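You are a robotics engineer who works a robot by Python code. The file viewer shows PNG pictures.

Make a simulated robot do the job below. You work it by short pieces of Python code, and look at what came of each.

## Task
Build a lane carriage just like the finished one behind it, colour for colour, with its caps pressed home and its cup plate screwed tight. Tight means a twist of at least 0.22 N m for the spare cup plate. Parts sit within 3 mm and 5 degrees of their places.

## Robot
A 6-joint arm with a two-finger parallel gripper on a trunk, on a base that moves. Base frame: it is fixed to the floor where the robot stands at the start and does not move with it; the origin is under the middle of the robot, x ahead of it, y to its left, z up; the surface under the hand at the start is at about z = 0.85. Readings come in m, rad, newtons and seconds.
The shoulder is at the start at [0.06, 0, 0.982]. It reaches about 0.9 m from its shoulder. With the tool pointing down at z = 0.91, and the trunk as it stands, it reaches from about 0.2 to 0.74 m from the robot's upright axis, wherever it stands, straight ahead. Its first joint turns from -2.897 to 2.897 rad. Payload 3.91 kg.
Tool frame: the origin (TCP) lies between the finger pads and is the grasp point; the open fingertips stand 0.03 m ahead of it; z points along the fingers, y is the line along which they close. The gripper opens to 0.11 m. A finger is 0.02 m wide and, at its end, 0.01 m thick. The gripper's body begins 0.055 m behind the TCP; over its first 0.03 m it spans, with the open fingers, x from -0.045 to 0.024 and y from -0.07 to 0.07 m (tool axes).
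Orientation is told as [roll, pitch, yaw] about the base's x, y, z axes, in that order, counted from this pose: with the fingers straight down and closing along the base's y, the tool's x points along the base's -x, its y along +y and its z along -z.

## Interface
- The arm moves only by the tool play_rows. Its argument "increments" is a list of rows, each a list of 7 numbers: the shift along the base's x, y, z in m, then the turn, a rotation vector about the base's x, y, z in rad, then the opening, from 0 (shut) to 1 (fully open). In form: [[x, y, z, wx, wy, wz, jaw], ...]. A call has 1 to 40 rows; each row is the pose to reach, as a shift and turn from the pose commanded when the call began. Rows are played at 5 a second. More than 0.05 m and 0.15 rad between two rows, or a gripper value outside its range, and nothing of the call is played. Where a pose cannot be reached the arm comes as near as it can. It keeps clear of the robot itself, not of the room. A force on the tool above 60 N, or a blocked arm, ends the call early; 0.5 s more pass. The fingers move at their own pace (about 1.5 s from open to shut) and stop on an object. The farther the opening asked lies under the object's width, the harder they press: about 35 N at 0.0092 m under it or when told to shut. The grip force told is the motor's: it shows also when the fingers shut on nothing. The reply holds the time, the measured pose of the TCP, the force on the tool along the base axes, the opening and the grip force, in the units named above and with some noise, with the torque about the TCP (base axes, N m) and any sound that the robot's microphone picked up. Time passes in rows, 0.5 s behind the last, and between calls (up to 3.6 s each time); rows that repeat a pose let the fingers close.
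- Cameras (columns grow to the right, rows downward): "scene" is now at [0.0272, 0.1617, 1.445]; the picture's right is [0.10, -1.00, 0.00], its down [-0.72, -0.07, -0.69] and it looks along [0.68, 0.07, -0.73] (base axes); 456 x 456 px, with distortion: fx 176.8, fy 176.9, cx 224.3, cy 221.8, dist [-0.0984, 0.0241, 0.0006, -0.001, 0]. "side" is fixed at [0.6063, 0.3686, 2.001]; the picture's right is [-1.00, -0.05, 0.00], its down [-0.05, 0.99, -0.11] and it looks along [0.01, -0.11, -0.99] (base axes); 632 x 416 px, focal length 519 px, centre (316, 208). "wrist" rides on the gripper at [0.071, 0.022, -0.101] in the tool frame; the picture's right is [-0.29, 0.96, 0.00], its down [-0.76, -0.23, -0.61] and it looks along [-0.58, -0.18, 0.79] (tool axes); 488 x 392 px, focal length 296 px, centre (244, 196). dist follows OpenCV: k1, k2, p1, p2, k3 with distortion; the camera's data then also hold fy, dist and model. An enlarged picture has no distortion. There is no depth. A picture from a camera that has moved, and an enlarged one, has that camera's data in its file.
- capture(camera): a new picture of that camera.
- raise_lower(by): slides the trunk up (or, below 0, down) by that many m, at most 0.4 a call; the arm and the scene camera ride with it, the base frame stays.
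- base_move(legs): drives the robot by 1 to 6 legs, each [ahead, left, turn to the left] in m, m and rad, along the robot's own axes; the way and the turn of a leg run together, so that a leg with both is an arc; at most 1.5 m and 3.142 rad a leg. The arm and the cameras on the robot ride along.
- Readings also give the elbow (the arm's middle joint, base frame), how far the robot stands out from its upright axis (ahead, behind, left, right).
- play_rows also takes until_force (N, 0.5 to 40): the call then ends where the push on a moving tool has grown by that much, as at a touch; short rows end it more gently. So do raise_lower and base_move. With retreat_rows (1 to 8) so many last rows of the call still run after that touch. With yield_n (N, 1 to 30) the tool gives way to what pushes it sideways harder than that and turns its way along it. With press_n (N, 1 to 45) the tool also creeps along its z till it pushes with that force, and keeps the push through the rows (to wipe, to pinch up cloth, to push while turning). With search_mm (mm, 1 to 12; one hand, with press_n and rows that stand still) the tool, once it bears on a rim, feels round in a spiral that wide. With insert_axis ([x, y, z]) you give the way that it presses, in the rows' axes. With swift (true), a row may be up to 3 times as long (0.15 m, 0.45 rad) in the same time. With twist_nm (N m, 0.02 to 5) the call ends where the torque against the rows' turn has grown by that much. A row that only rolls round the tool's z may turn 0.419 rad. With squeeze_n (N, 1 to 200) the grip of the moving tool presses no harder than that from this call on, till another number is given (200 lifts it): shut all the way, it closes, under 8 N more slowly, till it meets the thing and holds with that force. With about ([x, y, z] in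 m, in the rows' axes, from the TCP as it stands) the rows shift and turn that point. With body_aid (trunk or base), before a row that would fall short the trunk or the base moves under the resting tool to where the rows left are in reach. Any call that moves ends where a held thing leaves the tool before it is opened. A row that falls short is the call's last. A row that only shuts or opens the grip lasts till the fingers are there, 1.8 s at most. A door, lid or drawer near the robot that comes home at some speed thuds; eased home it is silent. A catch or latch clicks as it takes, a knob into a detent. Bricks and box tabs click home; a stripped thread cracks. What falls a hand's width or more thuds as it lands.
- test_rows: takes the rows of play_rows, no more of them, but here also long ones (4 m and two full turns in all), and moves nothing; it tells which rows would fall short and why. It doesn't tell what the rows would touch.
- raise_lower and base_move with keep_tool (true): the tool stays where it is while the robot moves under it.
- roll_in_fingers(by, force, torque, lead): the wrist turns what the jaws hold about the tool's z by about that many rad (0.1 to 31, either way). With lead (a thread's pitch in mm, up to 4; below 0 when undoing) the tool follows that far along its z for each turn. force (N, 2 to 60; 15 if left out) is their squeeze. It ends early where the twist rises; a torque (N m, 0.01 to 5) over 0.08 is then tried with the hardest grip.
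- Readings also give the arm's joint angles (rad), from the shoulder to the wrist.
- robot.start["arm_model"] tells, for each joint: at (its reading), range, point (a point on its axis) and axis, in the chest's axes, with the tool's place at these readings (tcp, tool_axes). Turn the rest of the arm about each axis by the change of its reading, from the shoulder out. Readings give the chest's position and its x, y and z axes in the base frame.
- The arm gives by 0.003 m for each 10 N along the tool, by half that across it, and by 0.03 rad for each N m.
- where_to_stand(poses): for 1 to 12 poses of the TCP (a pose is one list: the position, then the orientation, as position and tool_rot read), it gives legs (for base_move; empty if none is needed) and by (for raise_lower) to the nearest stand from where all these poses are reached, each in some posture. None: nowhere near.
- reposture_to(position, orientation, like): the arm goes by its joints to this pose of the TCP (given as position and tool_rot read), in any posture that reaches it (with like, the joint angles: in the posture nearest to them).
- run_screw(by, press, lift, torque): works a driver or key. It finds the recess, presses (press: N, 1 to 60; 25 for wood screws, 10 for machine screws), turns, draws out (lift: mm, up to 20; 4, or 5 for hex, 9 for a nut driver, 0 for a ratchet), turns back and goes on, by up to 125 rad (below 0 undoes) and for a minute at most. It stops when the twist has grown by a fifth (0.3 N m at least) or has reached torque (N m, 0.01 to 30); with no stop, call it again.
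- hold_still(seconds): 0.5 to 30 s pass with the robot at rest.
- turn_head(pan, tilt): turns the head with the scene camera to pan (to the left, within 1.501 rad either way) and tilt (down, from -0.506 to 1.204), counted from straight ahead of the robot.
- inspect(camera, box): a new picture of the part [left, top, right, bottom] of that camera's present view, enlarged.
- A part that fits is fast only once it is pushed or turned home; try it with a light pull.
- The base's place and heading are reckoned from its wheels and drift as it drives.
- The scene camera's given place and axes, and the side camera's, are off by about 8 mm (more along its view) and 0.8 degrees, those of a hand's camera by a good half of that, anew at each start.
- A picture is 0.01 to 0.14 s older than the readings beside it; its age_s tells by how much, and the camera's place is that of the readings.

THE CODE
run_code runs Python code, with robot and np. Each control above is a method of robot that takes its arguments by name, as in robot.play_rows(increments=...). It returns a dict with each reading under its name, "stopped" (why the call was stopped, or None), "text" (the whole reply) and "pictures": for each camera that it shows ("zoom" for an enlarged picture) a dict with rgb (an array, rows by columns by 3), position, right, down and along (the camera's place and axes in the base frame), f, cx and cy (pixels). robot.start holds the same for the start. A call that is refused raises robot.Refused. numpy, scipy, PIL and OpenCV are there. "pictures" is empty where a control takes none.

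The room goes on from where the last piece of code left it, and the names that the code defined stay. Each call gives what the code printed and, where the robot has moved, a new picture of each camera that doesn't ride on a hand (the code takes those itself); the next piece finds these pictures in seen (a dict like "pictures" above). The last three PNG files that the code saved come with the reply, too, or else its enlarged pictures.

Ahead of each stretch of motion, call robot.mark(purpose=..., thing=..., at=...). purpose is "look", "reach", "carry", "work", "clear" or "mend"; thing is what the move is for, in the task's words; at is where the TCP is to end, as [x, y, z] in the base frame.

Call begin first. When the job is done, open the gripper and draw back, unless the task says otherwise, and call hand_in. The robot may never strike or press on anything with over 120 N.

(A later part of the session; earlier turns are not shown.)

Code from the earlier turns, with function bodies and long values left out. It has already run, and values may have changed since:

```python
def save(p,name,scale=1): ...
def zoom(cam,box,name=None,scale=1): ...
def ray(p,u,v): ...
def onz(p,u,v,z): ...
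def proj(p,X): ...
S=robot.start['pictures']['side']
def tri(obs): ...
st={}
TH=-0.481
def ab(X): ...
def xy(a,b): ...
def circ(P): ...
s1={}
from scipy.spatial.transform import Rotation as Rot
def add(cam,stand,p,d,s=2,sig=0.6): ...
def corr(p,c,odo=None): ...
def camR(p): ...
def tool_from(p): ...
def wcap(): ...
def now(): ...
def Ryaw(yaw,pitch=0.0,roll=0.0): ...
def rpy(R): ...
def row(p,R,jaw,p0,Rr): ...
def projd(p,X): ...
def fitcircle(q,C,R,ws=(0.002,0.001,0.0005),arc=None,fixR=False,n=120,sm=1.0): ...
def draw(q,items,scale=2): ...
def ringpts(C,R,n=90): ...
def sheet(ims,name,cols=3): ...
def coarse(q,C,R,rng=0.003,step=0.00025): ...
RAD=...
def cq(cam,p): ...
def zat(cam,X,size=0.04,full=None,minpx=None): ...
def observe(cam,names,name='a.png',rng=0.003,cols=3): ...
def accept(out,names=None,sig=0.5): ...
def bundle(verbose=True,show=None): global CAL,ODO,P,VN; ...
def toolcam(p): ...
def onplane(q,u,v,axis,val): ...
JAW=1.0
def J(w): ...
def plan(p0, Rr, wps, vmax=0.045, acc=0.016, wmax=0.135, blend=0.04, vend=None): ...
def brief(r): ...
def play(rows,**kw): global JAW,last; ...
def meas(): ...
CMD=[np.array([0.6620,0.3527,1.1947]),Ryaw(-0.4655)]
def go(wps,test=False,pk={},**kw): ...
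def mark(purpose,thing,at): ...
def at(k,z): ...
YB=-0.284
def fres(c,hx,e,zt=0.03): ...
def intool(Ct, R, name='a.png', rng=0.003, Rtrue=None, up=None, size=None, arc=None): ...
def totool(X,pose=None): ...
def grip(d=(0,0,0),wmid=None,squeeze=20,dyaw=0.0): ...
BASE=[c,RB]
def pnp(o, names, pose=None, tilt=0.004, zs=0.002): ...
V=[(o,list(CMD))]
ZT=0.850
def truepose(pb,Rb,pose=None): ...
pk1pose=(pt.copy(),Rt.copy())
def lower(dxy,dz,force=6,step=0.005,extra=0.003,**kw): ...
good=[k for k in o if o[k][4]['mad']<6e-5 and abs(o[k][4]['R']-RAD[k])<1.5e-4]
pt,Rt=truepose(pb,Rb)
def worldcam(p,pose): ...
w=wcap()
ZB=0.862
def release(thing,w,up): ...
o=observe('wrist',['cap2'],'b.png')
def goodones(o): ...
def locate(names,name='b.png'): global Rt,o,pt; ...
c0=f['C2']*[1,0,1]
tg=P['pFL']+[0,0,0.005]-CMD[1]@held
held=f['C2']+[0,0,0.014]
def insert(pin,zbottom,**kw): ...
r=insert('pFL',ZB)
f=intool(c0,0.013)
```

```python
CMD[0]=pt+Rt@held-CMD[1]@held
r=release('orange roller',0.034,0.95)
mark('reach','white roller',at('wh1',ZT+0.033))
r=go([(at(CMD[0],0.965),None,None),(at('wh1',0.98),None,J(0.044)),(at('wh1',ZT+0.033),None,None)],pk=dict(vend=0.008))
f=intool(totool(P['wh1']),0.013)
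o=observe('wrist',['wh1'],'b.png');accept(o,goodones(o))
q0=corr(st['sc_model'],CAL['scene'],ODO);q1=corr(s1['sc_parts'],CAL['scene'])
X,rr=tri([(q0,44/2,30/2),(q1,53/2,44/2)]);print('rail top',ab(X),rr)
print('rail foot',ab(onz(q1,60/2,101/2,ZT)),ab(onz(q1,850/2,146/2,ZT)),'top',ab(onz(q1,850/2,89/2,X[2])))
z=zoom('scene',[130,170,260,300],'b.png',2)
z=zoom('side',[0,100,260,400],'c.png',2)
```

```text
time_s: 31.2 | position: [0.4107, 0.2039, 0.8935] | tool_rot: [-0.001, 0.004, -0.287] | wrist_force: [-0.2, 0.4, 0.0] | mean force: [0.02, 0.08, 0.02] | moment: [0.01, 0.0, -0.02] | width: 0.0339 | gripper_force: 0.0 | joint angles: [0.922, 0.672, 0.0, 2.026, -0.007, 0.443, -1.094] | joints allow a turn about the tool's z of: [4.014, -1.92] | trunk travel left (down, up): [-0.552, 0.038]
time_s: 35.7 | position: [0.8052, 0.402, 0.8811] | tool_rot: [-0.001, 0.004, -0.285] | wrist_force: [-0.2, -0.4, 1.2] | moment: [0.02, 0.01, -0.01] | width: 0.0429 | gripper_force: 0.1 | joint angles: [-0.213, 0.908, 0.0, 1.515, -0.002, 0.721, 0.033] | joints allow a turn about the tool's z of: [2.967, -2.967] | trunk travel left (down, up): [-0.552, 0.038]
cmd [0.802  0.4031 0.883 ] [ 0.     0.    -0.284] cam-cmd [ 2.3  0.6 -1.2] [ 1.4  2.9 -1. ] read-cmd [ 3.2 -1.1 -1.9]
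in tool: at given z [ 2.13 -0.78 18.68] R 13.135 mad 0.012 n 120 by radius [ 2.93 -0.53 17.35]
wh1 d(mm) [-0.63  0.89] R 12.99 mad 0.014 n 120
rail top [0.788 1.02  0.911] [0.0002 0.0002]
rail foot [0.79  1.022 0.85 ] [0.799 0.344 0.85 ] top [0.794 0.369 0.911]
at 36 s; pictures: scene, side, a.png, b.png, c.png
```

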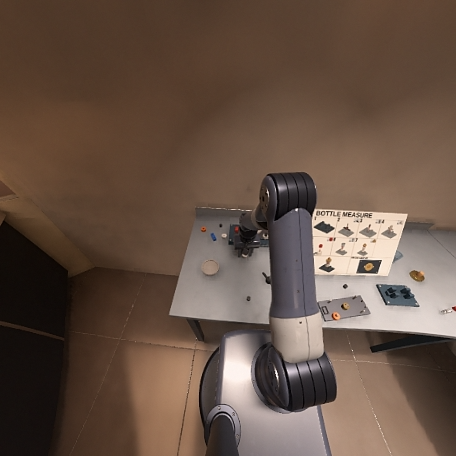

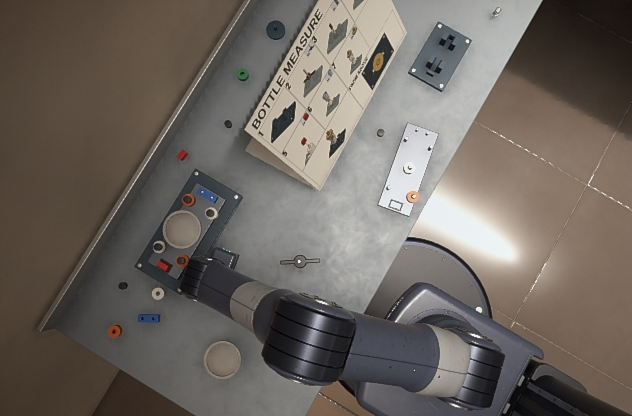

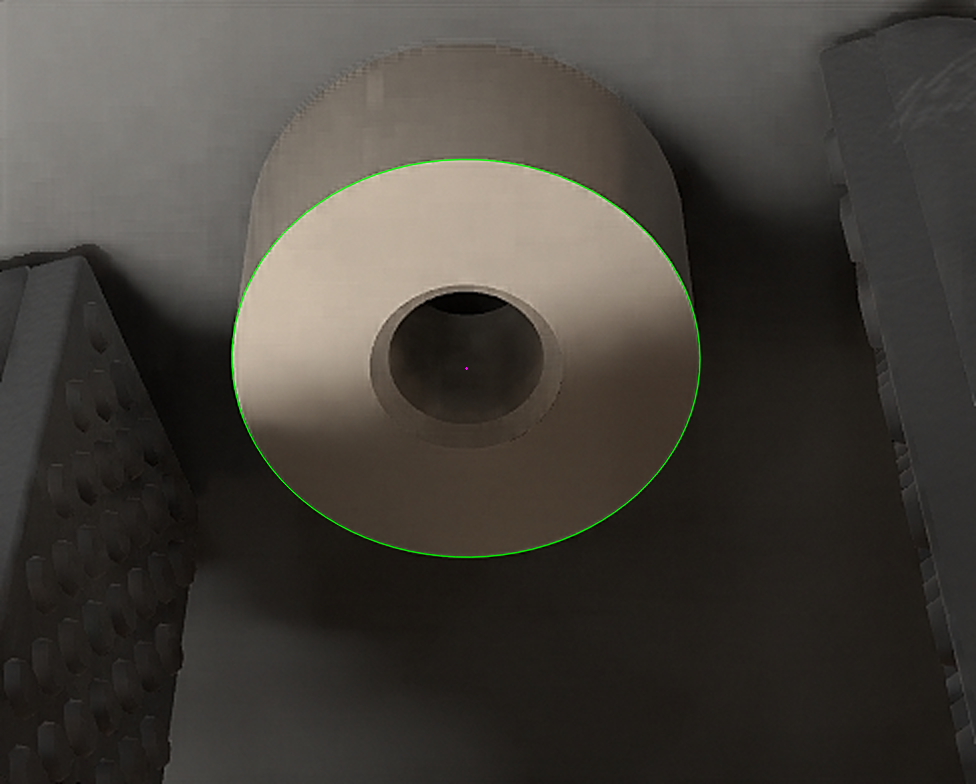

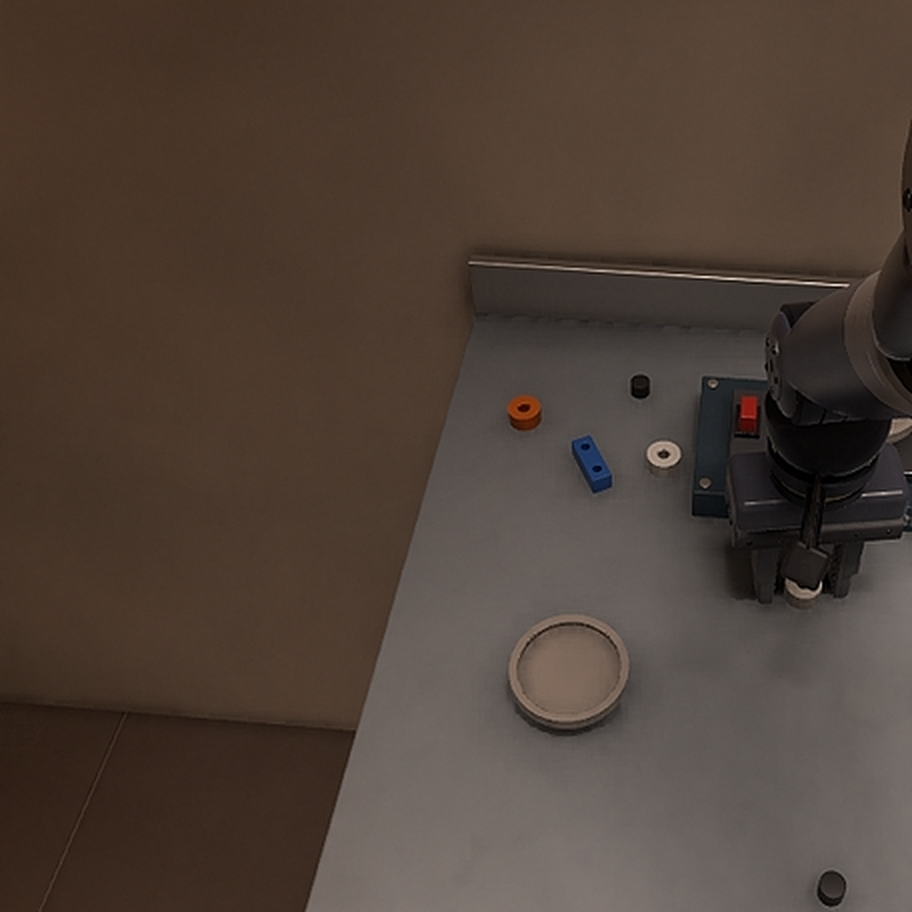

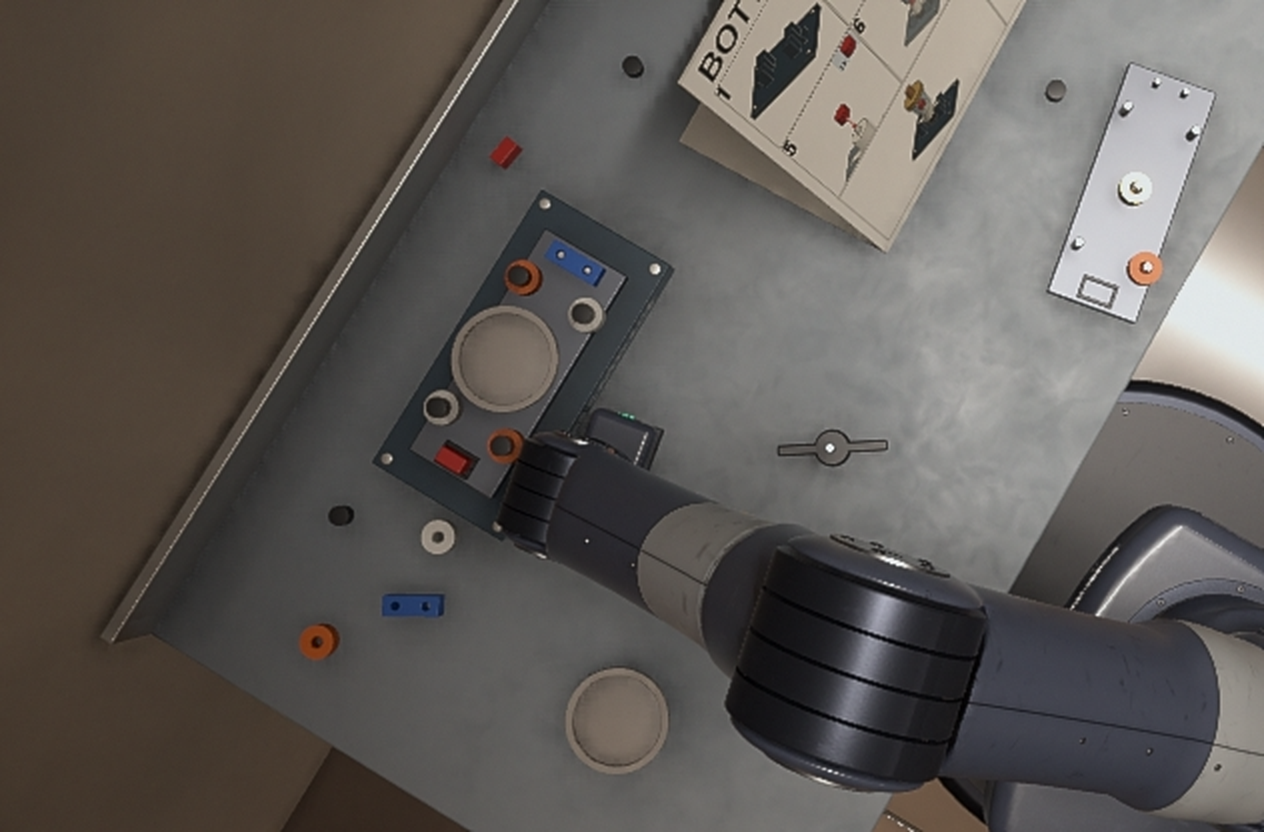

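```python
zw=cq('scene',zoom('scene',[130,170,260,300]));print('wall',ab(onz(zw,5/2,704/2,0)),ab(onz(zw,350/2,730/2,0)))
PURE=np.array([0.0022,0.00015,0]);CMD[0]=CMD[0]+PURE+[0,0,-0.0013];PURE=np.zeros(3)
def adopt():
    global PURE
    n=pt+Rt@held-CMD[1]@held;PURE=PURE-(n-CMD[0])*[1,1,0];CMD[0]=n
def insert(pin,zbottom,**kw):
    adopt();e=P[pin]-(pt+Rt@held)
    return lower(e,(pt+Rt@held)[2]-zbottom,**kw)
def release(thing,w,up):
    global PURE
    adopt();CMD[0]=CMD[0]+PURE;print('local offset',-PURE*1000);PURE=np.zeros(3)
    mark('clear',thing,at(CMD[0],up));return play([[0,0,0,0,0,0,J(w)]])
r=grip(CMD[1]@(f['C2']-[0,0,0.0185]),0.036)
assert 0.022<r['width']<0.028
c0=np.array([0,0,0.0185]);held=c0+[0,0,0.014]
BOFF=np.array([0.0015,0,0])
mark('carry','white roller',at('pFR',ZB)-CMD[1]@held)
tg=P['pFR']+[0,0,0.005]-CMD[1]@held+BOFF
r=go([(at(CMD[0],0.98),None,None),(at(xy(0.35,0.50),0.975),None,None),(at(tg,0.96),None,None),(tg,None,None)],pk=dict(vend=0.009))
f=intool(c0,0.013);held=f['C2']+[0,0,0.014]
locate(['pBL','stud','pBR','pFL','dB','dF']);save(wcap(),'c.png',2)
print('part-pin',(pt+Rt@held-P['pFR'])*1000)
```

```text
wall [0.789 1.802 0.   ] [0.8   1.297 0.   ]
time_s: 37.1 | position: [0.8007, 0.4028, 0.884] | tool_rot: [-0.003, 0.002, -0.287] | wrist_force: [0.7, -0.1, 0.6] | moment: [0.01, -0.01, 0.0] | width: 0.0247 | gripper_force: 20.4 | joint angles: [-0.213, 0.897, 0.0, 1.529, -0.005, 0.716, 0.037] | joints allow a turn about the tool's z of: [2.967, -2.967] | trunk travel left (down, up): [-0.552, 0.038]
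time_s: 41.8 | position: [0.3736, 0.0933, 0.9247] | tool_rot: [-0.003, 0.002, -0.287] | wrist_force: [0.2, -0.4, -0.1] | moment: [0.0, 0.01, 0.01] | width: 0.0247 | gripper_force: 20.7 | joint angles: [1.052, 0.742, 0.0, 1.672, -0.003, 0.724, -1.23] | joints allow a turn about the tool's z of: [4.189, -1.745] | trunk travel left (down, up): [-0.552, 0.038]
cmd [0.3753 0.0942 0.9235] [ 0.     0.    -0.284] cam-cmd [-1.3  0.4  0.1] [-2.3  1.6 -2.6] read-cmd [-1.7 -0.9  1.2]
in tool: at given z [ 0.03  0.17 18.5 ] R 12.940 mad 0.023 n 107 by radius [-0.34  0.06 19.09]
pBL d(mm) [ 0.46 -0.37] R 2.80 mad 0.018 n 113
stud d(mm) [0.52 0.03] R 2.98 mad 0.017 n 117
pBR d(mm) [0.39 0.25] R 2.80 mad 0.016 n 120
pFL d(mm) [ 0.72 -0.28] R 2.79 mad 0.012 n 119
dB d(mm) [2.   1.95] R 1.82 mad 0.108 n 108
dF d(mm) [ 1.77 -0.48] R 2.20 mad 0.130 n 104
good ['pBL', 'stud', 'pBR', 'pFL']
base offset mm/mrad [ 2.3  -0.17 -0.59  0.53 -2.36 -0.73] sd [0.04 0.03 0.05 0.91 1.21 0.71] res [ 0.2 -0.3  0.2  0.  -0.3 -0.  -0.1  0.2]
part-pin [-0.41216921  0.10631401  5.12101129]
at 42 s; pictures: scene, side, a.png, b.png, c.png
```

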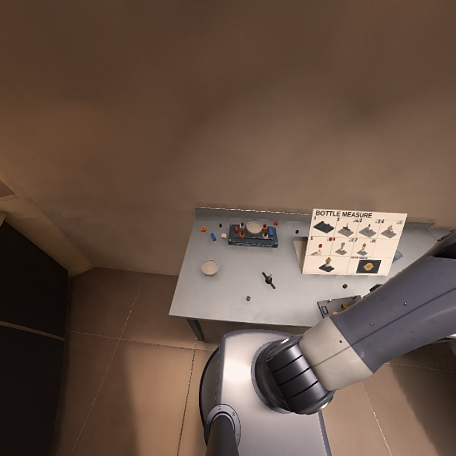

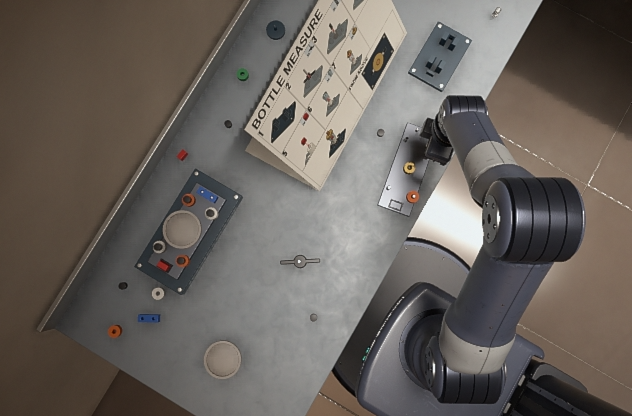

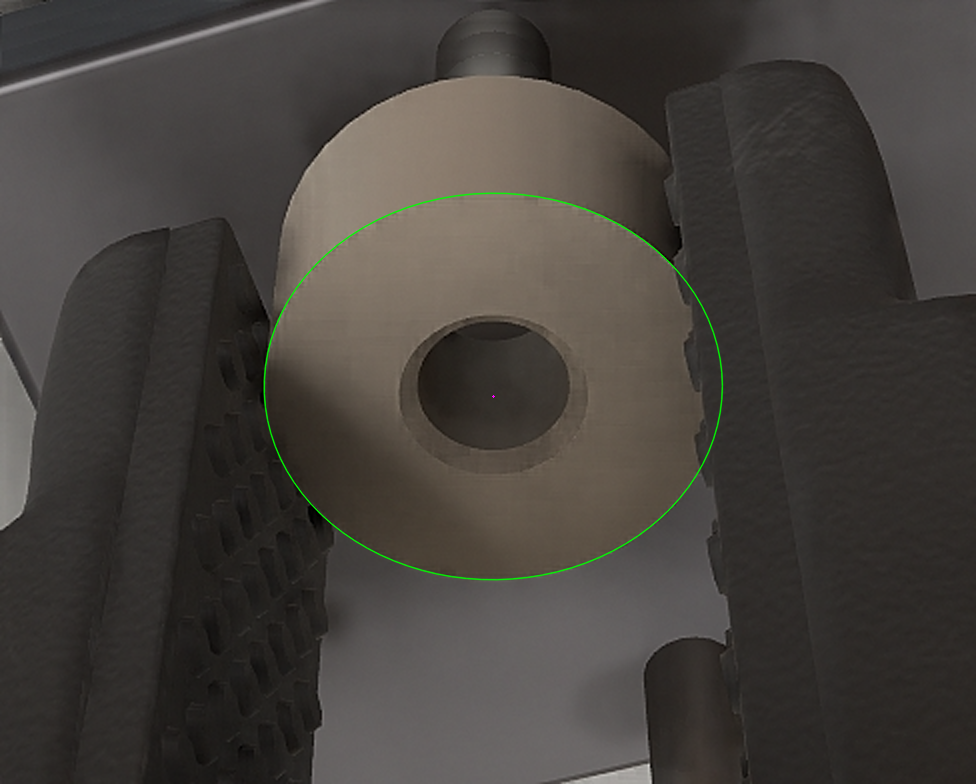

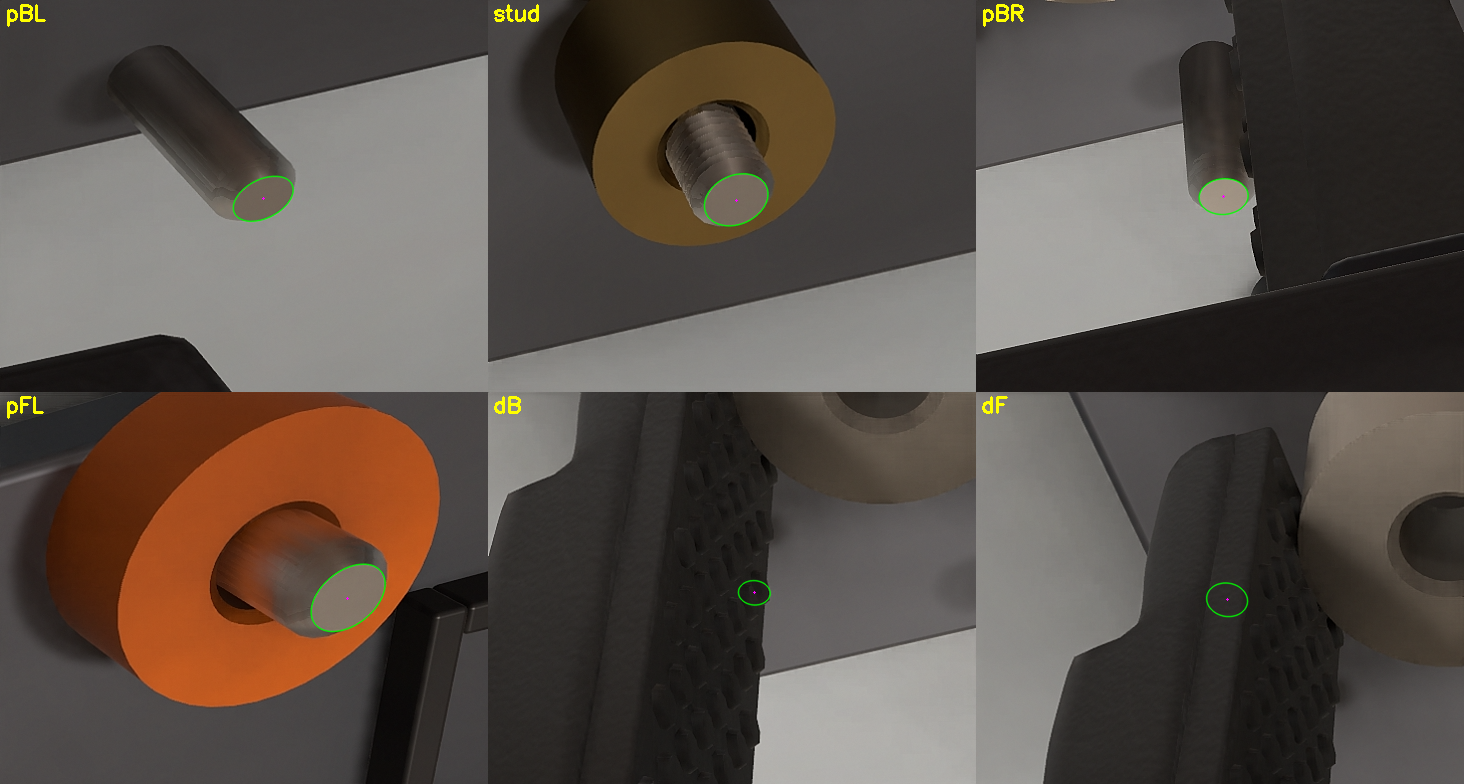

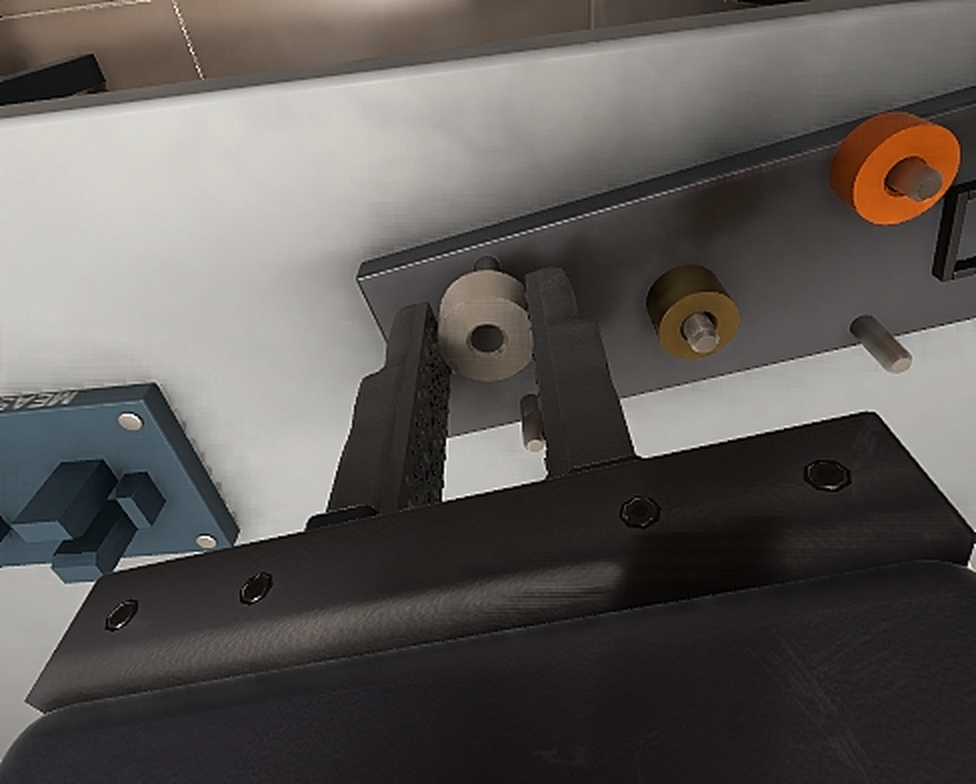

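```python
r=insert('pFR',ZB)
f=intool(c0,0.013)
locate(['stud','pFL','pFR']);save(wcap(),'c.png',2)
print('part top - pin top',(pt+Rt@f['C2']-P['pFR'])*1000)
# obstacle model for the far grasps
qs=cq('side',st['sd_model']);q1=corr(s1['sc_model'],CAL['scene'])
M={}
for k,a,b in [('cup',(609,373),(457,381)),('capBL',(421,505),(272,347)),('capFL',(597,611),(271,462)),('capBR',(645,147),(622,367)),('capFR',(820,249),(641,484)),('red',(462,649),(183,414)),('bhB',(761,89),(712,431)),('bhF',(833,131),(721,482)),('cBL',(249,655),(78,367)),('cFR',(1058,118),(835,654))]:
    M[k],rr=tri([(qs,a[0]/2,a[1]/2),(q1,b[0]/2,b[1]/2)]);print(k,M[k].round(4),ab(M[k]),rr)
```

```text
time_s: 44.3 | position: [0.3756, 0.0925, 0.8953] | tool_rot: [-0.005, 0.002, -0.287] | wrist_force: [-1.4, -0.7, 1.5] | moment: [-0.02, 0.02, 0.01] | width: 0.0247 | gripper_force: 20.4 | joint angles: [1.051, 0.81, 0.0, 1.672, -0.003, 0.654, -1.227] | joints allow a turn about the tool's z of: [4.189, -1.745] | trunk travel left (down, up): [-0.552, 0.038] | stopped in row 9: the force on the tool changed by as much as was asked; the commanded pose now lies on the row's line, as far along as the tool got
stopped: stopped in row 9: the force on the tool changed by as much as was asked; the commanded pose now lies on the row's line, as far along as the tool got | went down 29.1 of 29.2 mm xy dev [ 1.1 -1.6  0. ]
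in tool: at given z [ 0.02  0.17 18.5 ] R 12.941 mad 0.025 n 108 by radius [-0.35  0.06 19.09]
stud d(mm) [-0.45 -1.54] R 2.98 mad 0.019 n 115
pFL not in view
pFR d(mm) [-0.46 -1.37] R 2.79 mad 0.015 n 120
good ['stud', 'pFR']
base offset mm/mrad [-0.48  0.01  0.21  0.06 -0.05 -2.72] sd [0.08 0.04 0.1  3.98 3.99 2.87] res [-0. -0.  0.  0.]
part top - pin top [  0.60804376  -0.13684513 -10.16638714]
cup [0.8911 0.3115 0.9345] [0.646 0.688 0.935] [0.0002 0.0002]
capBL [0.9434 0.3504 0.92  ] [0.674 0.747 0.92 ] [0.0001 0.0001]
capFL [0.8923 0.3763 0.9201] [0.617 0.746 0.92 ] [0.0002 0.0002]
capBR [0.8902 0.2474 0.921 ] [0.675 0.631 0.921] [0.0001 0.0001]
capFR [0.8392 0.2727 0.921 ] [0.618 0.63  0.921] [0.0001 0.0001]
red [0.9303 0.3891 0.9135] [0.645 0.775 0.913] [0.0001 0.0001]
bhB [0.8622 0.2277 0.9093] [0.659 0.601 0.909] [0. 0.]
bhF [0.8411 0.2381 0.9082] [0.636 0.6   0.908] [0.0001 0.0001]
cBL [1.0004 0.3954 0.8801] [0.704 0.813 0.88 ] [0.0001 0.0001]
cFR [0.7826 0.2272 0.8804] [0.589 0.563 0.88 ] [0.0001 0.0001]
at 44 s; pictures: scene, side, a.png, b.png, c.png
```

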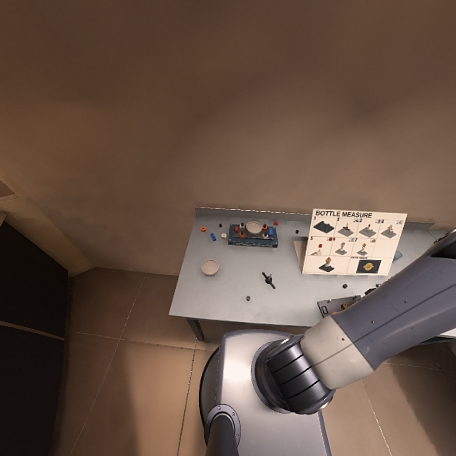

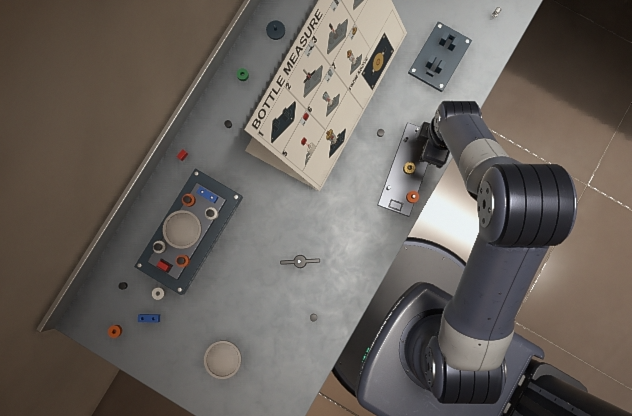

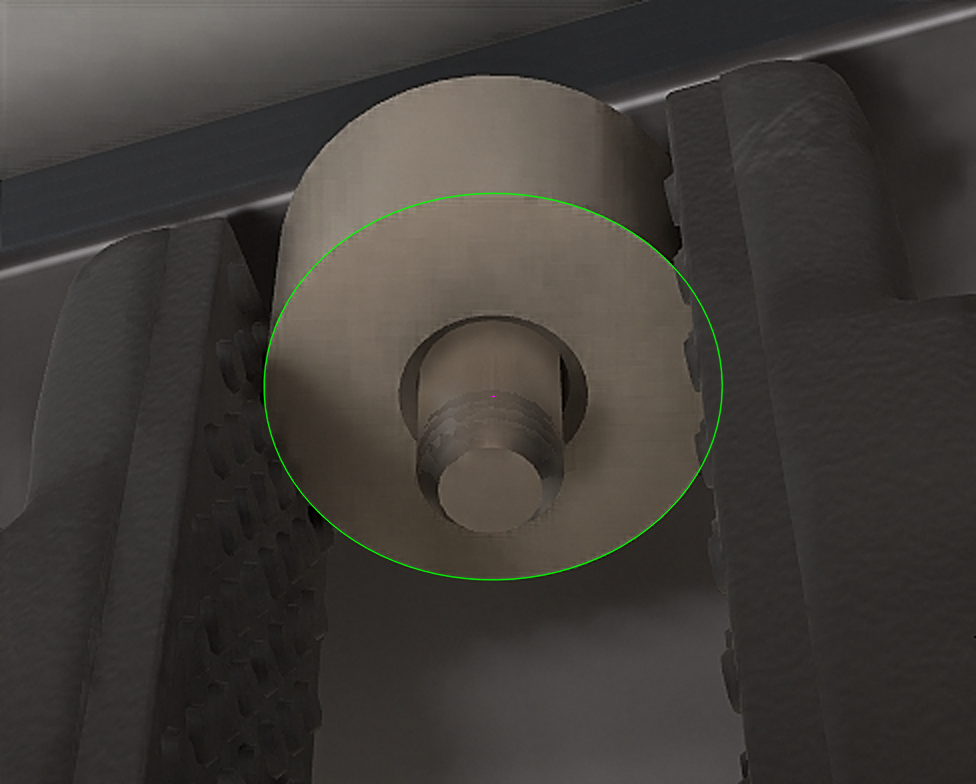

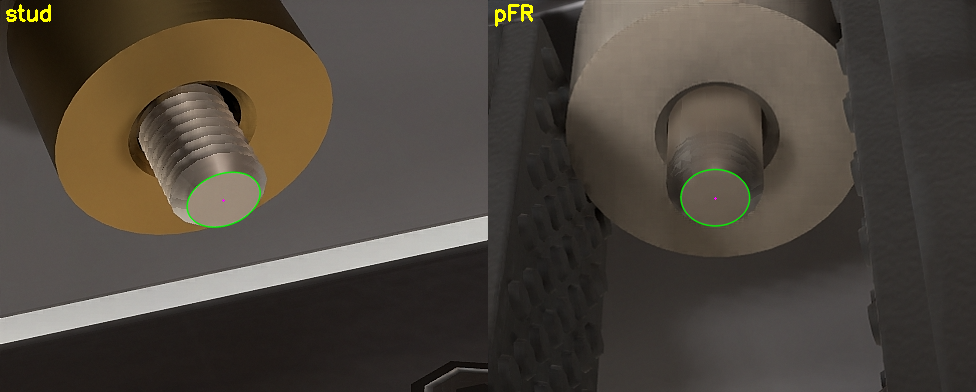

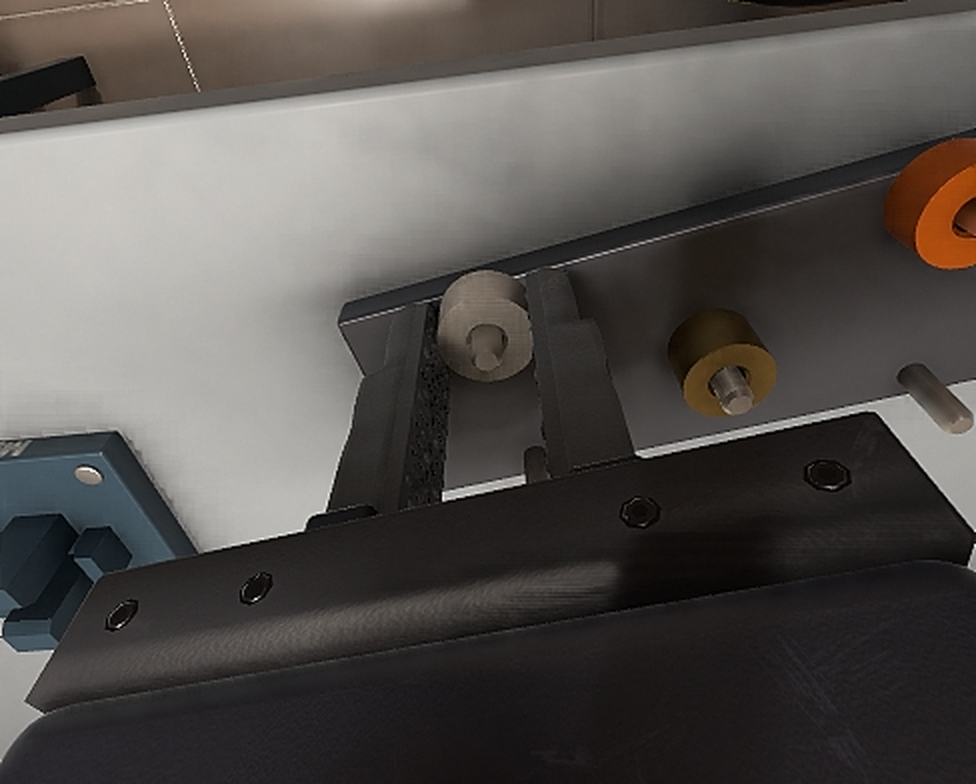

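```python
from scipy.spatial import cKDTree
def abw(a,b,z): return np.r_[xy(a,b),z]
def grid(o,u,v,st=0.003):
    o,u,v=map(np.array,(o,u,v));nu=int(np.linalg.norm(u)/st)+2;nv=int(np.linalg.norm(v)/st)+2
    return (o+np.linspace(0,1,nu)[:,None,None]*u+np.linspace(0,1,nv)[None,:,None]*v).reshape(-1,3)
def cyl(c,r,z0,z1,st=0.002):
    out=[ringpts(at(c,z),r,max(12,int(6.3*r/st))) for z in np.linspace(z0,z1,int((z1-z0)/st)+2)]
    out+=[ringpts(at(c,z1),rr,max(6,int(6.3*rr/st))) for rr in np.arange(0,r,st)];return np.concatenate(out)
def box(c,yaw,hx,hy,z0,z1,st=0.002):
    ex=np.array([np.cos(yaw),np.sin(yaw),0])*hx;ey=np.array([-np.sin(yaw),np.cos(yaw),0])*hy;ez=np.array([0,0,z0-z1]);c=at(c,z1)
    return np.concatenate([grid(c-ex-ey,2*ex,2*ey,st),grid(c-ex-ey,2*ex,ez,st),grid(c-ex+ey,2*ex,ez,st),grid(c-ex-ey,2*ey,ez,st),grid(c+ex-ey,2*ey,ez,st)])
qS=cq('side',S);bbr=onz(qS,408,30,ZT);print('board right foot',ab(bbr),ab(P['bbl']),ab(P['btop']),ab(P['bback']))
bd=bbr-at(P['bbl'],ZT)
OB=dict(board=np.concatenate([grid(at(P['bbl'],ZT),P['btop']-at(P['bbl'],ZT),bd),grid(at(P['bback'],ZT),P['btop']-at(P['bback'],ZT),bd)]),
 wall=np.concatenate([grid(abw(0.80,0.3,0.91),abw(0,0.8,0),[0,0,0.35],0.004),grid(abw(0.789,0.3,0.85),abw(0,0.8,0),[0,0,0.061],0.003)]),
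 model=np.concatenate([box(M['cup'],TH,0.058,0.126,ZT,0.882,0.003),box(M['cup'],TH,0.037,0.1,0.88,0.893,0.003),cyl(M['cup'],0.04,0.92,0.935),box(M['red'],TH,0.011,0.006,0.89,0.914),box((M['bhB']+M['bhF'])/2,TH,.022,.008,.89,.909)]+[cyl(M[k],0.013,0.89,0.921) for k in ['capBL','capFL','capBR','capFR']]),
 plunger=np.concatenate([cyl(P['ptip'],0.004,ZT,0.918),cyl(P['ptip'],0.015,ZT,0.875),box(P['ptip'],0.1,0.046,0.004,ZT,0.865)]),
 base=np.concatenate([box(BASE[0],YB,0.037,0.1,ZT,ZB,0.003),cyl(P['stud'],0.012,ZB,0.89)]+[cyl(P[k],0.003,ZB,0.875) for k in ['dB','dF']]),
 blue=box((P['bh1']+P['bh2'])/2,0.05,.022,.008,ZT,.867),cup=cyl(P['cup'],.04,ZT,.874),red=cyl(P['red'],.012,ZT,.87))
for k in ['wh2','or2','cap1','cap2','cap3','cap4']: OB[k]=cyl(P[k],RAD[k],ZT,0.864)
for k in ['pBL','pBR','pFL','pFR']: OB[k]=np.concatenate([cyl(P[k],0.013,ZB,0.876),cyl(P[k],0.008,ZB,0.891)])
KD={k:cKDTree(v) for k,v in OB.items()}
SH=np.array([0.2993+0.0597*0.8937,0.545-0.0597*0.4487,1.111])
def tbox(x0,x1,y0,y1,z0,z1,st=0.005):
    g=np.meshgrid(*[np.linspace(a,b,int(abs(b-a)/st)+2) for a,b in ((x0,x1),(y0,y1),(z0,z1))],indexing='ij');G=np.stack(g,-1);m=np.ones(G.shape[:3],bool);m[1:-1,1:-1,1:-1]=False;return G[m]
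BODY=np.concatenate([tbox(-.045,.024,-.07,.07,-.085,-.055,0.008),tbox(-.03,.03,-.062,.062,-.115,-.08,0.008),tbox(-.047,0,-.03,.03,-.135,-.08,0.008)])
def elbow(W):
    L1,L2=0.3652,0.3373;d=W-SH;D=np.linalg.norm(d);u=d/D;c=np.clip((L1*L1+D*D-L2*L2)/(2*L1*D),-1,1);n=np.array([0,0,1.])-u*u[2];n/=np.linalg.norm(n)
    return SH+L1*(c*u+np.sqrt(1-c*c)*n),D
def robotpts(p,R,w):
    W=p+R@np.array([0,0,-0.205]);E,D=elbow(W);u=(W-E)/np.linalg.norm(W-E);n=np.array([0,0,1.])-u*u[2];n/=np.linalg.norm(n);E2=E-0.03*n
    fing=np.concatenate([tbox(-.0105,.0105,s*w/2,s*(w/2+t),z0,z1,0.004) for s in (1,-1) for t,z0,z1 in ((.011,0,.03),(.017,-.055,.012))])
    t=np.linspace(0,1,30)[:,None]
    return dict(fingers=(p+fing@R.T,0),body=(p+BODY@R.T,0),cam=((p+R@np.array([.083,.025,-.117]))[None],0.026),neck=(p+np.outer(np.linspace(-.13,-.205,10),R[:,2]),0.042),wrist=(W[None],0.054),forearm=(W+(E2-W)*t,0.042+0.012*t[:,0]))
def clearance(T,Rr,skip=(),show=4):
    best={}
    if len(T)>1: T=np.concatenate([np.linspace(T[i],T[i+1],4,endpoint=False) for i in range(len(T)-1)]+[T[-1:]])
    Dm=0
    for i,t in enumerate(T):
        R=Rot.from_rotvec(t[3:6]).as_matrix()@Rr;Dm=max(Dm,elbow(t[:3]+R@np.array([0,0,-0.205]))[1])
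        for part,(X,r) in robotpts(t[:3],R,max(t[6]*0.11,HELDW if t[6]==0 else 0)).items():
            for k,kd in KD.items():
                if k in skip: continue
                d=(kd.query(X,distance_upper_bound=np.max(r)+0.04)[0]-r).min()
                if d<best.get((k,part),(0.04,))[0]: best[(k,part)]=(d,i/4)
    print('max reach %.3f;'%Dm,[(k,round(v[0]*1000,1),v[1]) for k,v in sorted(best.items(),key=lambda a:a[1][0])[:show]])
    return min([v[0] for v in best.values()]+[0.04])
HELDW=0.026
YW2=TH+np.pi/2
JAW_save=JAW;JAW=J(0.034)
wps=[(at(CMD[0],0.965),None,None),(abw(0.36,0.55,0.985),Ryaw(0.25),J(0.04)),(at('wh2',0.985),Ryaw(YW2),J(0.044)),(at('wh2',ZT+0.034),None,None)]
T=go(wps,test=True,pk=dict(vend=0.008));clearance(T,CMD[1],show=8);JAW=JAW_save
```

```text
board right foot [0.469 0.034 0.85 ] [0.449 0.463 0.854] [0.6   0.47  1.115] [0.641 0.472 0.852]
23 rows; every row is in reach
max reach 0.602; [(('base', 'fingers'), np.float64(3.6), 0.0), (('pFR', 'fingers'), np.float64(4.0), 0.0), (('wh2', 'fingers'), np.float64(9.0), 21.0), (('model', 'fingers'), np.float64(13.7), 21.0), (('blue', 'fingers'), np.float64(26.6), 21.25), (('cap3', 'fingers'), np.float64(33.5), 22.0), (('pBR', 'fingers'), np.float64(36.8), 0.0), (('plunger', 'fingers'), np.float64(37.0), 10.5)]
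at 44 s; pictures: scene, side
```

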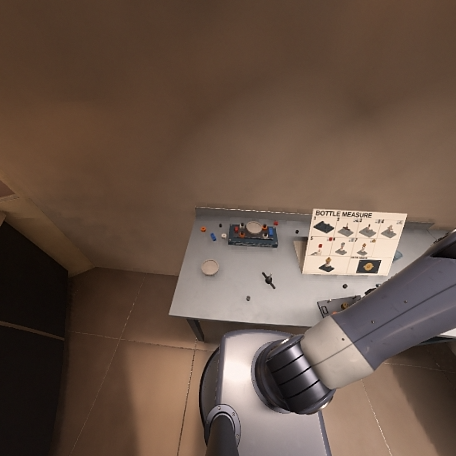

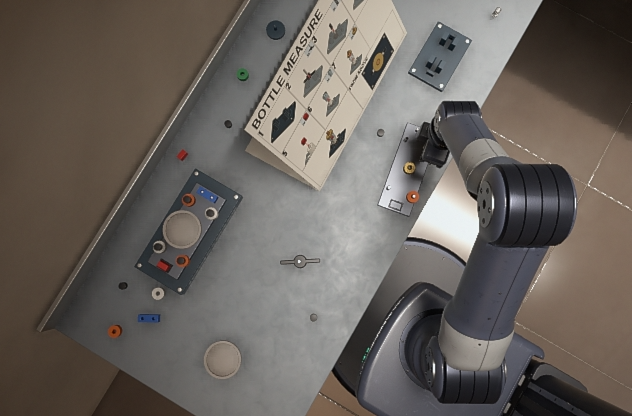

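```python
r=release('white roller',0.034,0.95)
mark('reach','white roller',at('wh2',ZT+0.033))
wps=[(at(CMD[0],0.965),None,None),(abw(0.36,0.55,0.985),Ryaw(0.25),J(0.04)),(at('wh2',0.985),Ryaw(YW2),J(0.044)),(at('wh2',ZT+0.0355),None,None)]
r=go(wps,pk=dict(vend=0.008))
f=intool(totool(P['wh2']),0.013,rng=0.005)
RAD.update(bh1=0.0036,bh2=0.0036)
o=observe('wrist',['wh2','sFL','sBL','cap3'],'b.png',rng=0.005);accept(o,goodones(o))
save(wcap(),'c.png',2)
```

```text
local offset [-1.65490695  0.01204767 -0.        ]
time_s: 44.9 | position: [0.3767, 0.0926, 0.8948] | tool_rot: [-0.003, 0.002, -0.287] | wrist_force: [0.5, 0.7, 0.1] | mean force: [-0.47, -0.49, 0.86] | moment: [-0.01, -0.03, 0.01] | width: 0.0338 | gripper_force: 0.1 | joint angles: [1.047, 0.81, 0.0, 1.672, -0.003, 0.654, -1.225] | joints allow a turn about the tool's z of: [4.189, -1.745] | trunk travel left (down, up): [-0.552, 0.038]
time_s: 50.5 | position: [0.9478, 0.4481, 0.8861] | tool_rot: [0.0, -0.001, 1.089] | wrist_force: [-0.5, 0.8, 0.4] | moment: [-0.01, 0.02, -0.01] | width: 0.043 | gripper_force: 0.0 | joint angles: [-0.347, 1.162, 0.0, 0.927, 0.0, 1.052, -1.21] | joints allow a turn about the tool's z of: [4.189, -1.745] | trunk travel left (down, up): [-0.552, 0.038]
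cmd [0.949  0.4507 0.8855] [0.     0.     1.0898] cam-cmd [-0.5 -0.  -0.1] [-0.7  1.4 -1.2] read-cmd [-1.2 -2.6  0.6]
in tool: at given z [-1.13  0.51 21.19] R 12.970 mad 0.011 n 120 by radius [-1.31  0.45 21.49]
wh2 d(mm) [-0.55  1.15] R 12.95 mad 0.016 n 120
sFL d(mm) [-0.56  1.54] R 3.97 mad 0.072 n 120
sBL d(mm) [-1.    1.68] R 4.12 mad 0.091 n 120
cap3 d(mm) [-0.82  1.13] R 7.90 mad 0.044 n 109
at 51 s; pictures: scene, side, a.png, b.png, c.png
```

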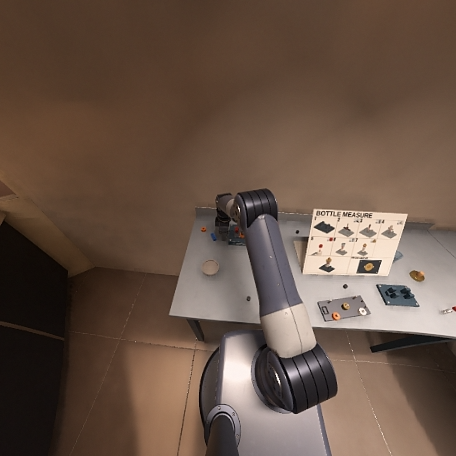

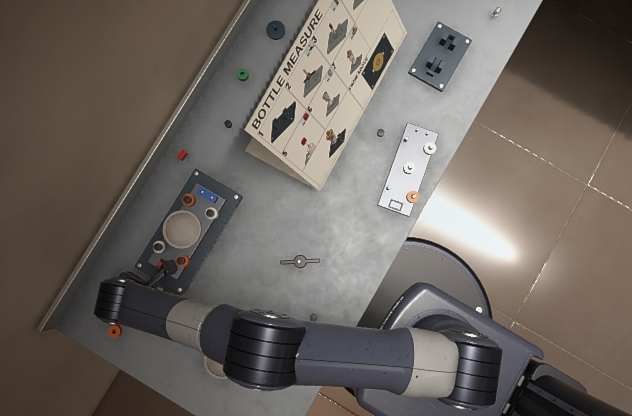

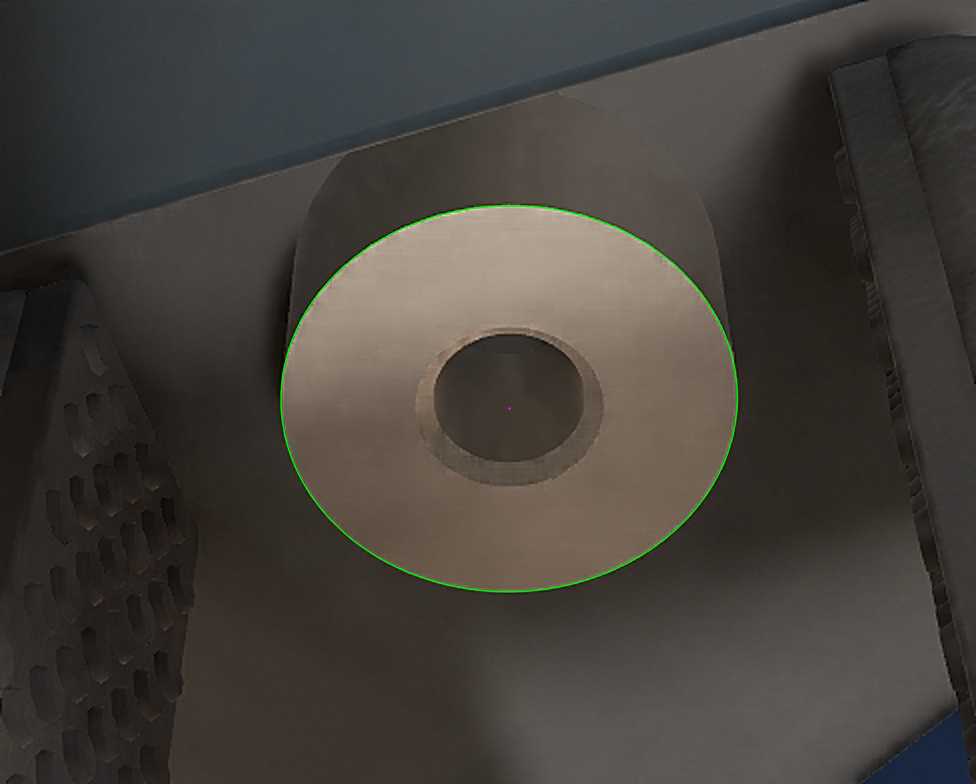

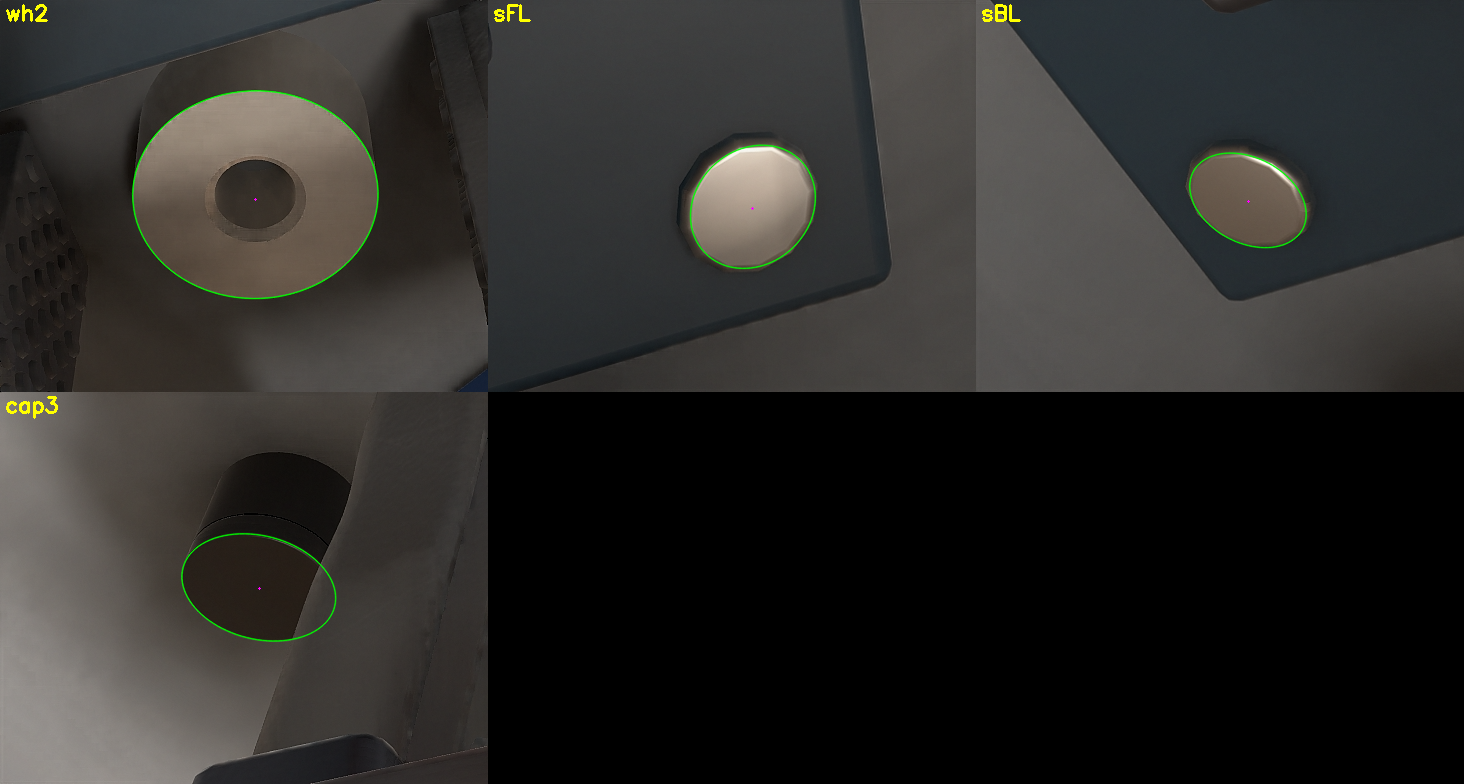

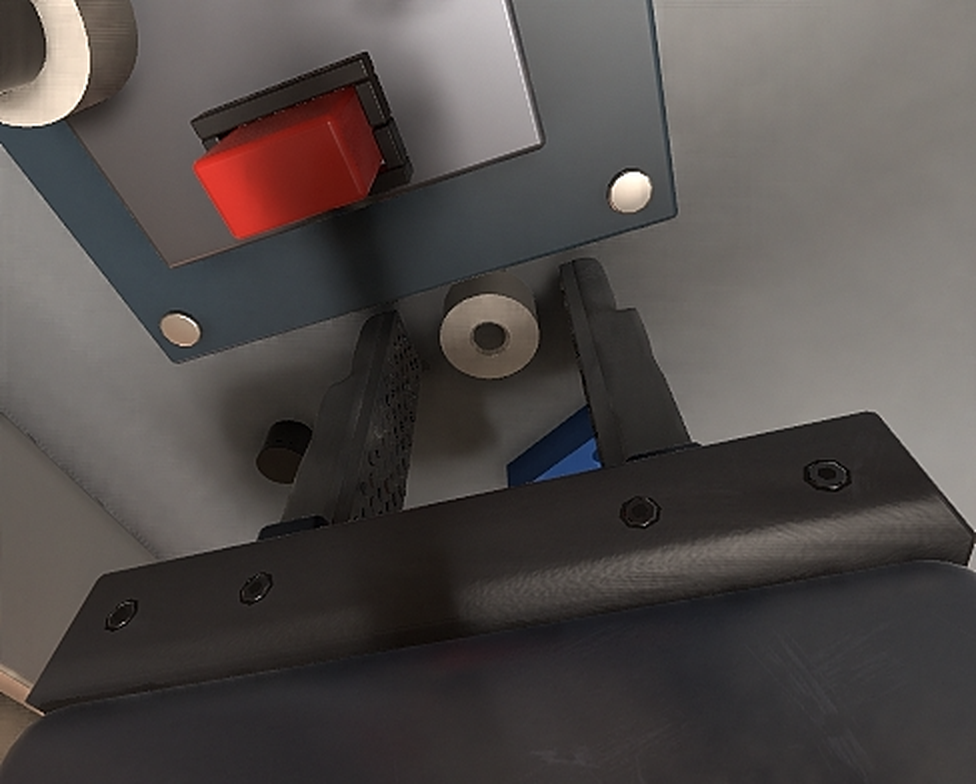

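```python
mred=zoom('wrist',[85,15,215,130]);mfull=wcap()
def safego(wps,skip=(),minc=0.003,pk=dict(vend=0.009),**kw):
    T=plan(CMD[0],CMD[1],wps,**pk);c=clearance(T,CMD[1],skip)
    assert c>=minc,'too close'
    return go(wps,pk=pk,**kw)
r=grip(CMD[1]@(f['C2']-[0,0,0.019]),0.036);del KD['wh2']
assert 0.022<r['width']<0.028
c0=np.array([0,0,0.019]);held=c0+[0,0,0.014];RY=Ryaw(YB);BOFF=np.array([0.002,0,0])
mark('carry','white roller',at('pBL',ZB)-RY@held)
tg=P['pBL']+[0,0,0.005]-RY@held+BOFF
r=safego([(at(CMD[0],0.985),None,None),(abw(0.37,0.55,0.98),Ryaw(0.15),None),(at(tg,0.962),RY,None),(tg,None,None)],skip=['pBL'])
f=intool(c0,0.013);held=f['C2']+[0,0,0.014]
locate(['pFL','stud','pBR','pFR','dB','dF']);save(wcap(),'c.png',2)
print('part-pin',(pt+Rt@held-P['pBL'])*1000)
```

```text
time_s: 51.9 | position: [0.9493, 0.4497, 0.8831] | tool_rot: [0.0, 0.003, 1.092] | wrist_force: [0.8, 0.7, 0.1] | moment: [0.02, 0.01, 0.02] | width: 0.0248 | gripper_force: 20.7 | joint angles: [-0.353, 1.166, 0.0, 0.927, -0.003, 1.047, -1.203] | joints allow a turn about the tool's z of: [4.189, -1.745] | trunk travel left (down, up): [-0.552, 0.038]
max reach 0.601; [(('model', 'fingers'), np.float64(15.0), 0.25), (('blue', 'fingers'), np.float64(25.3), 0.0), (('base', 'fingers'), np.float64(28.2), 18.0), (('plunger', 'fingers'), np.float64(32.8), 9.75)]
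time_s: 56.2 | position: [0.4628, 0.1862, 0.9227] | tool_rot: [0.001, 0.003, -0.286] | wrist_force: [0.0, 0.2, 0.0] | moment: [-0.03, 0.03, 0.0] | width: 0.0247 | gripper_force: 21.1 | joint angles: [0.784, 0.627, 0.0, 1.929, 0.0, 0.59, -0.963] | joints allow a turn about the tool's z of: [3.84, -1.92] | trunk travel left (down, up): [-0.552, 0.038]
cmd [0.4634 0.1892 0.924 ] [ 0.     0.    -0.284] cam-cmd [-0.8 -1.8 -1.1] [ 2.6  2.1 -2.8] read-cmd [-0.6 -3.  -1.3]
in tool: at given z [ 0.59  0.13 19.  ] R 13.031 mad 0.023 n 107 by radius [ 0.78  0.19 18.69]
pFL d(mm) [ 1.03 -0.31] R 2.81 mad 0.001 n 120
stud d(mm) [ 0.8  -0.42] R 2.99 mad 0.015 n 120
pBR d(mm) [ 0.61 -0.65] R 2.81 mad 0.016 n 116
pFR not in view
dB d(mm) [ 0.48 -0.68] R 2.02 mad 0.024 n 116
dF not in view
good ['pFL', 'stud', 'pBR', 'dB']
base offset mm/mrad [ 1.82  1.27  1.23 -4.63 -1.42 -0.99] sd [0.02 0.06 0.12 1.06 2.01 0.29] res [-0.1 -0.1  0.1  0.3  0.  -0.1 -0.1 -0.1]
part-pin [-0.55582038 -0.85313987  4.23551521]
at 56 s; pictures: scene, side, a.png, b.png, c.png
```

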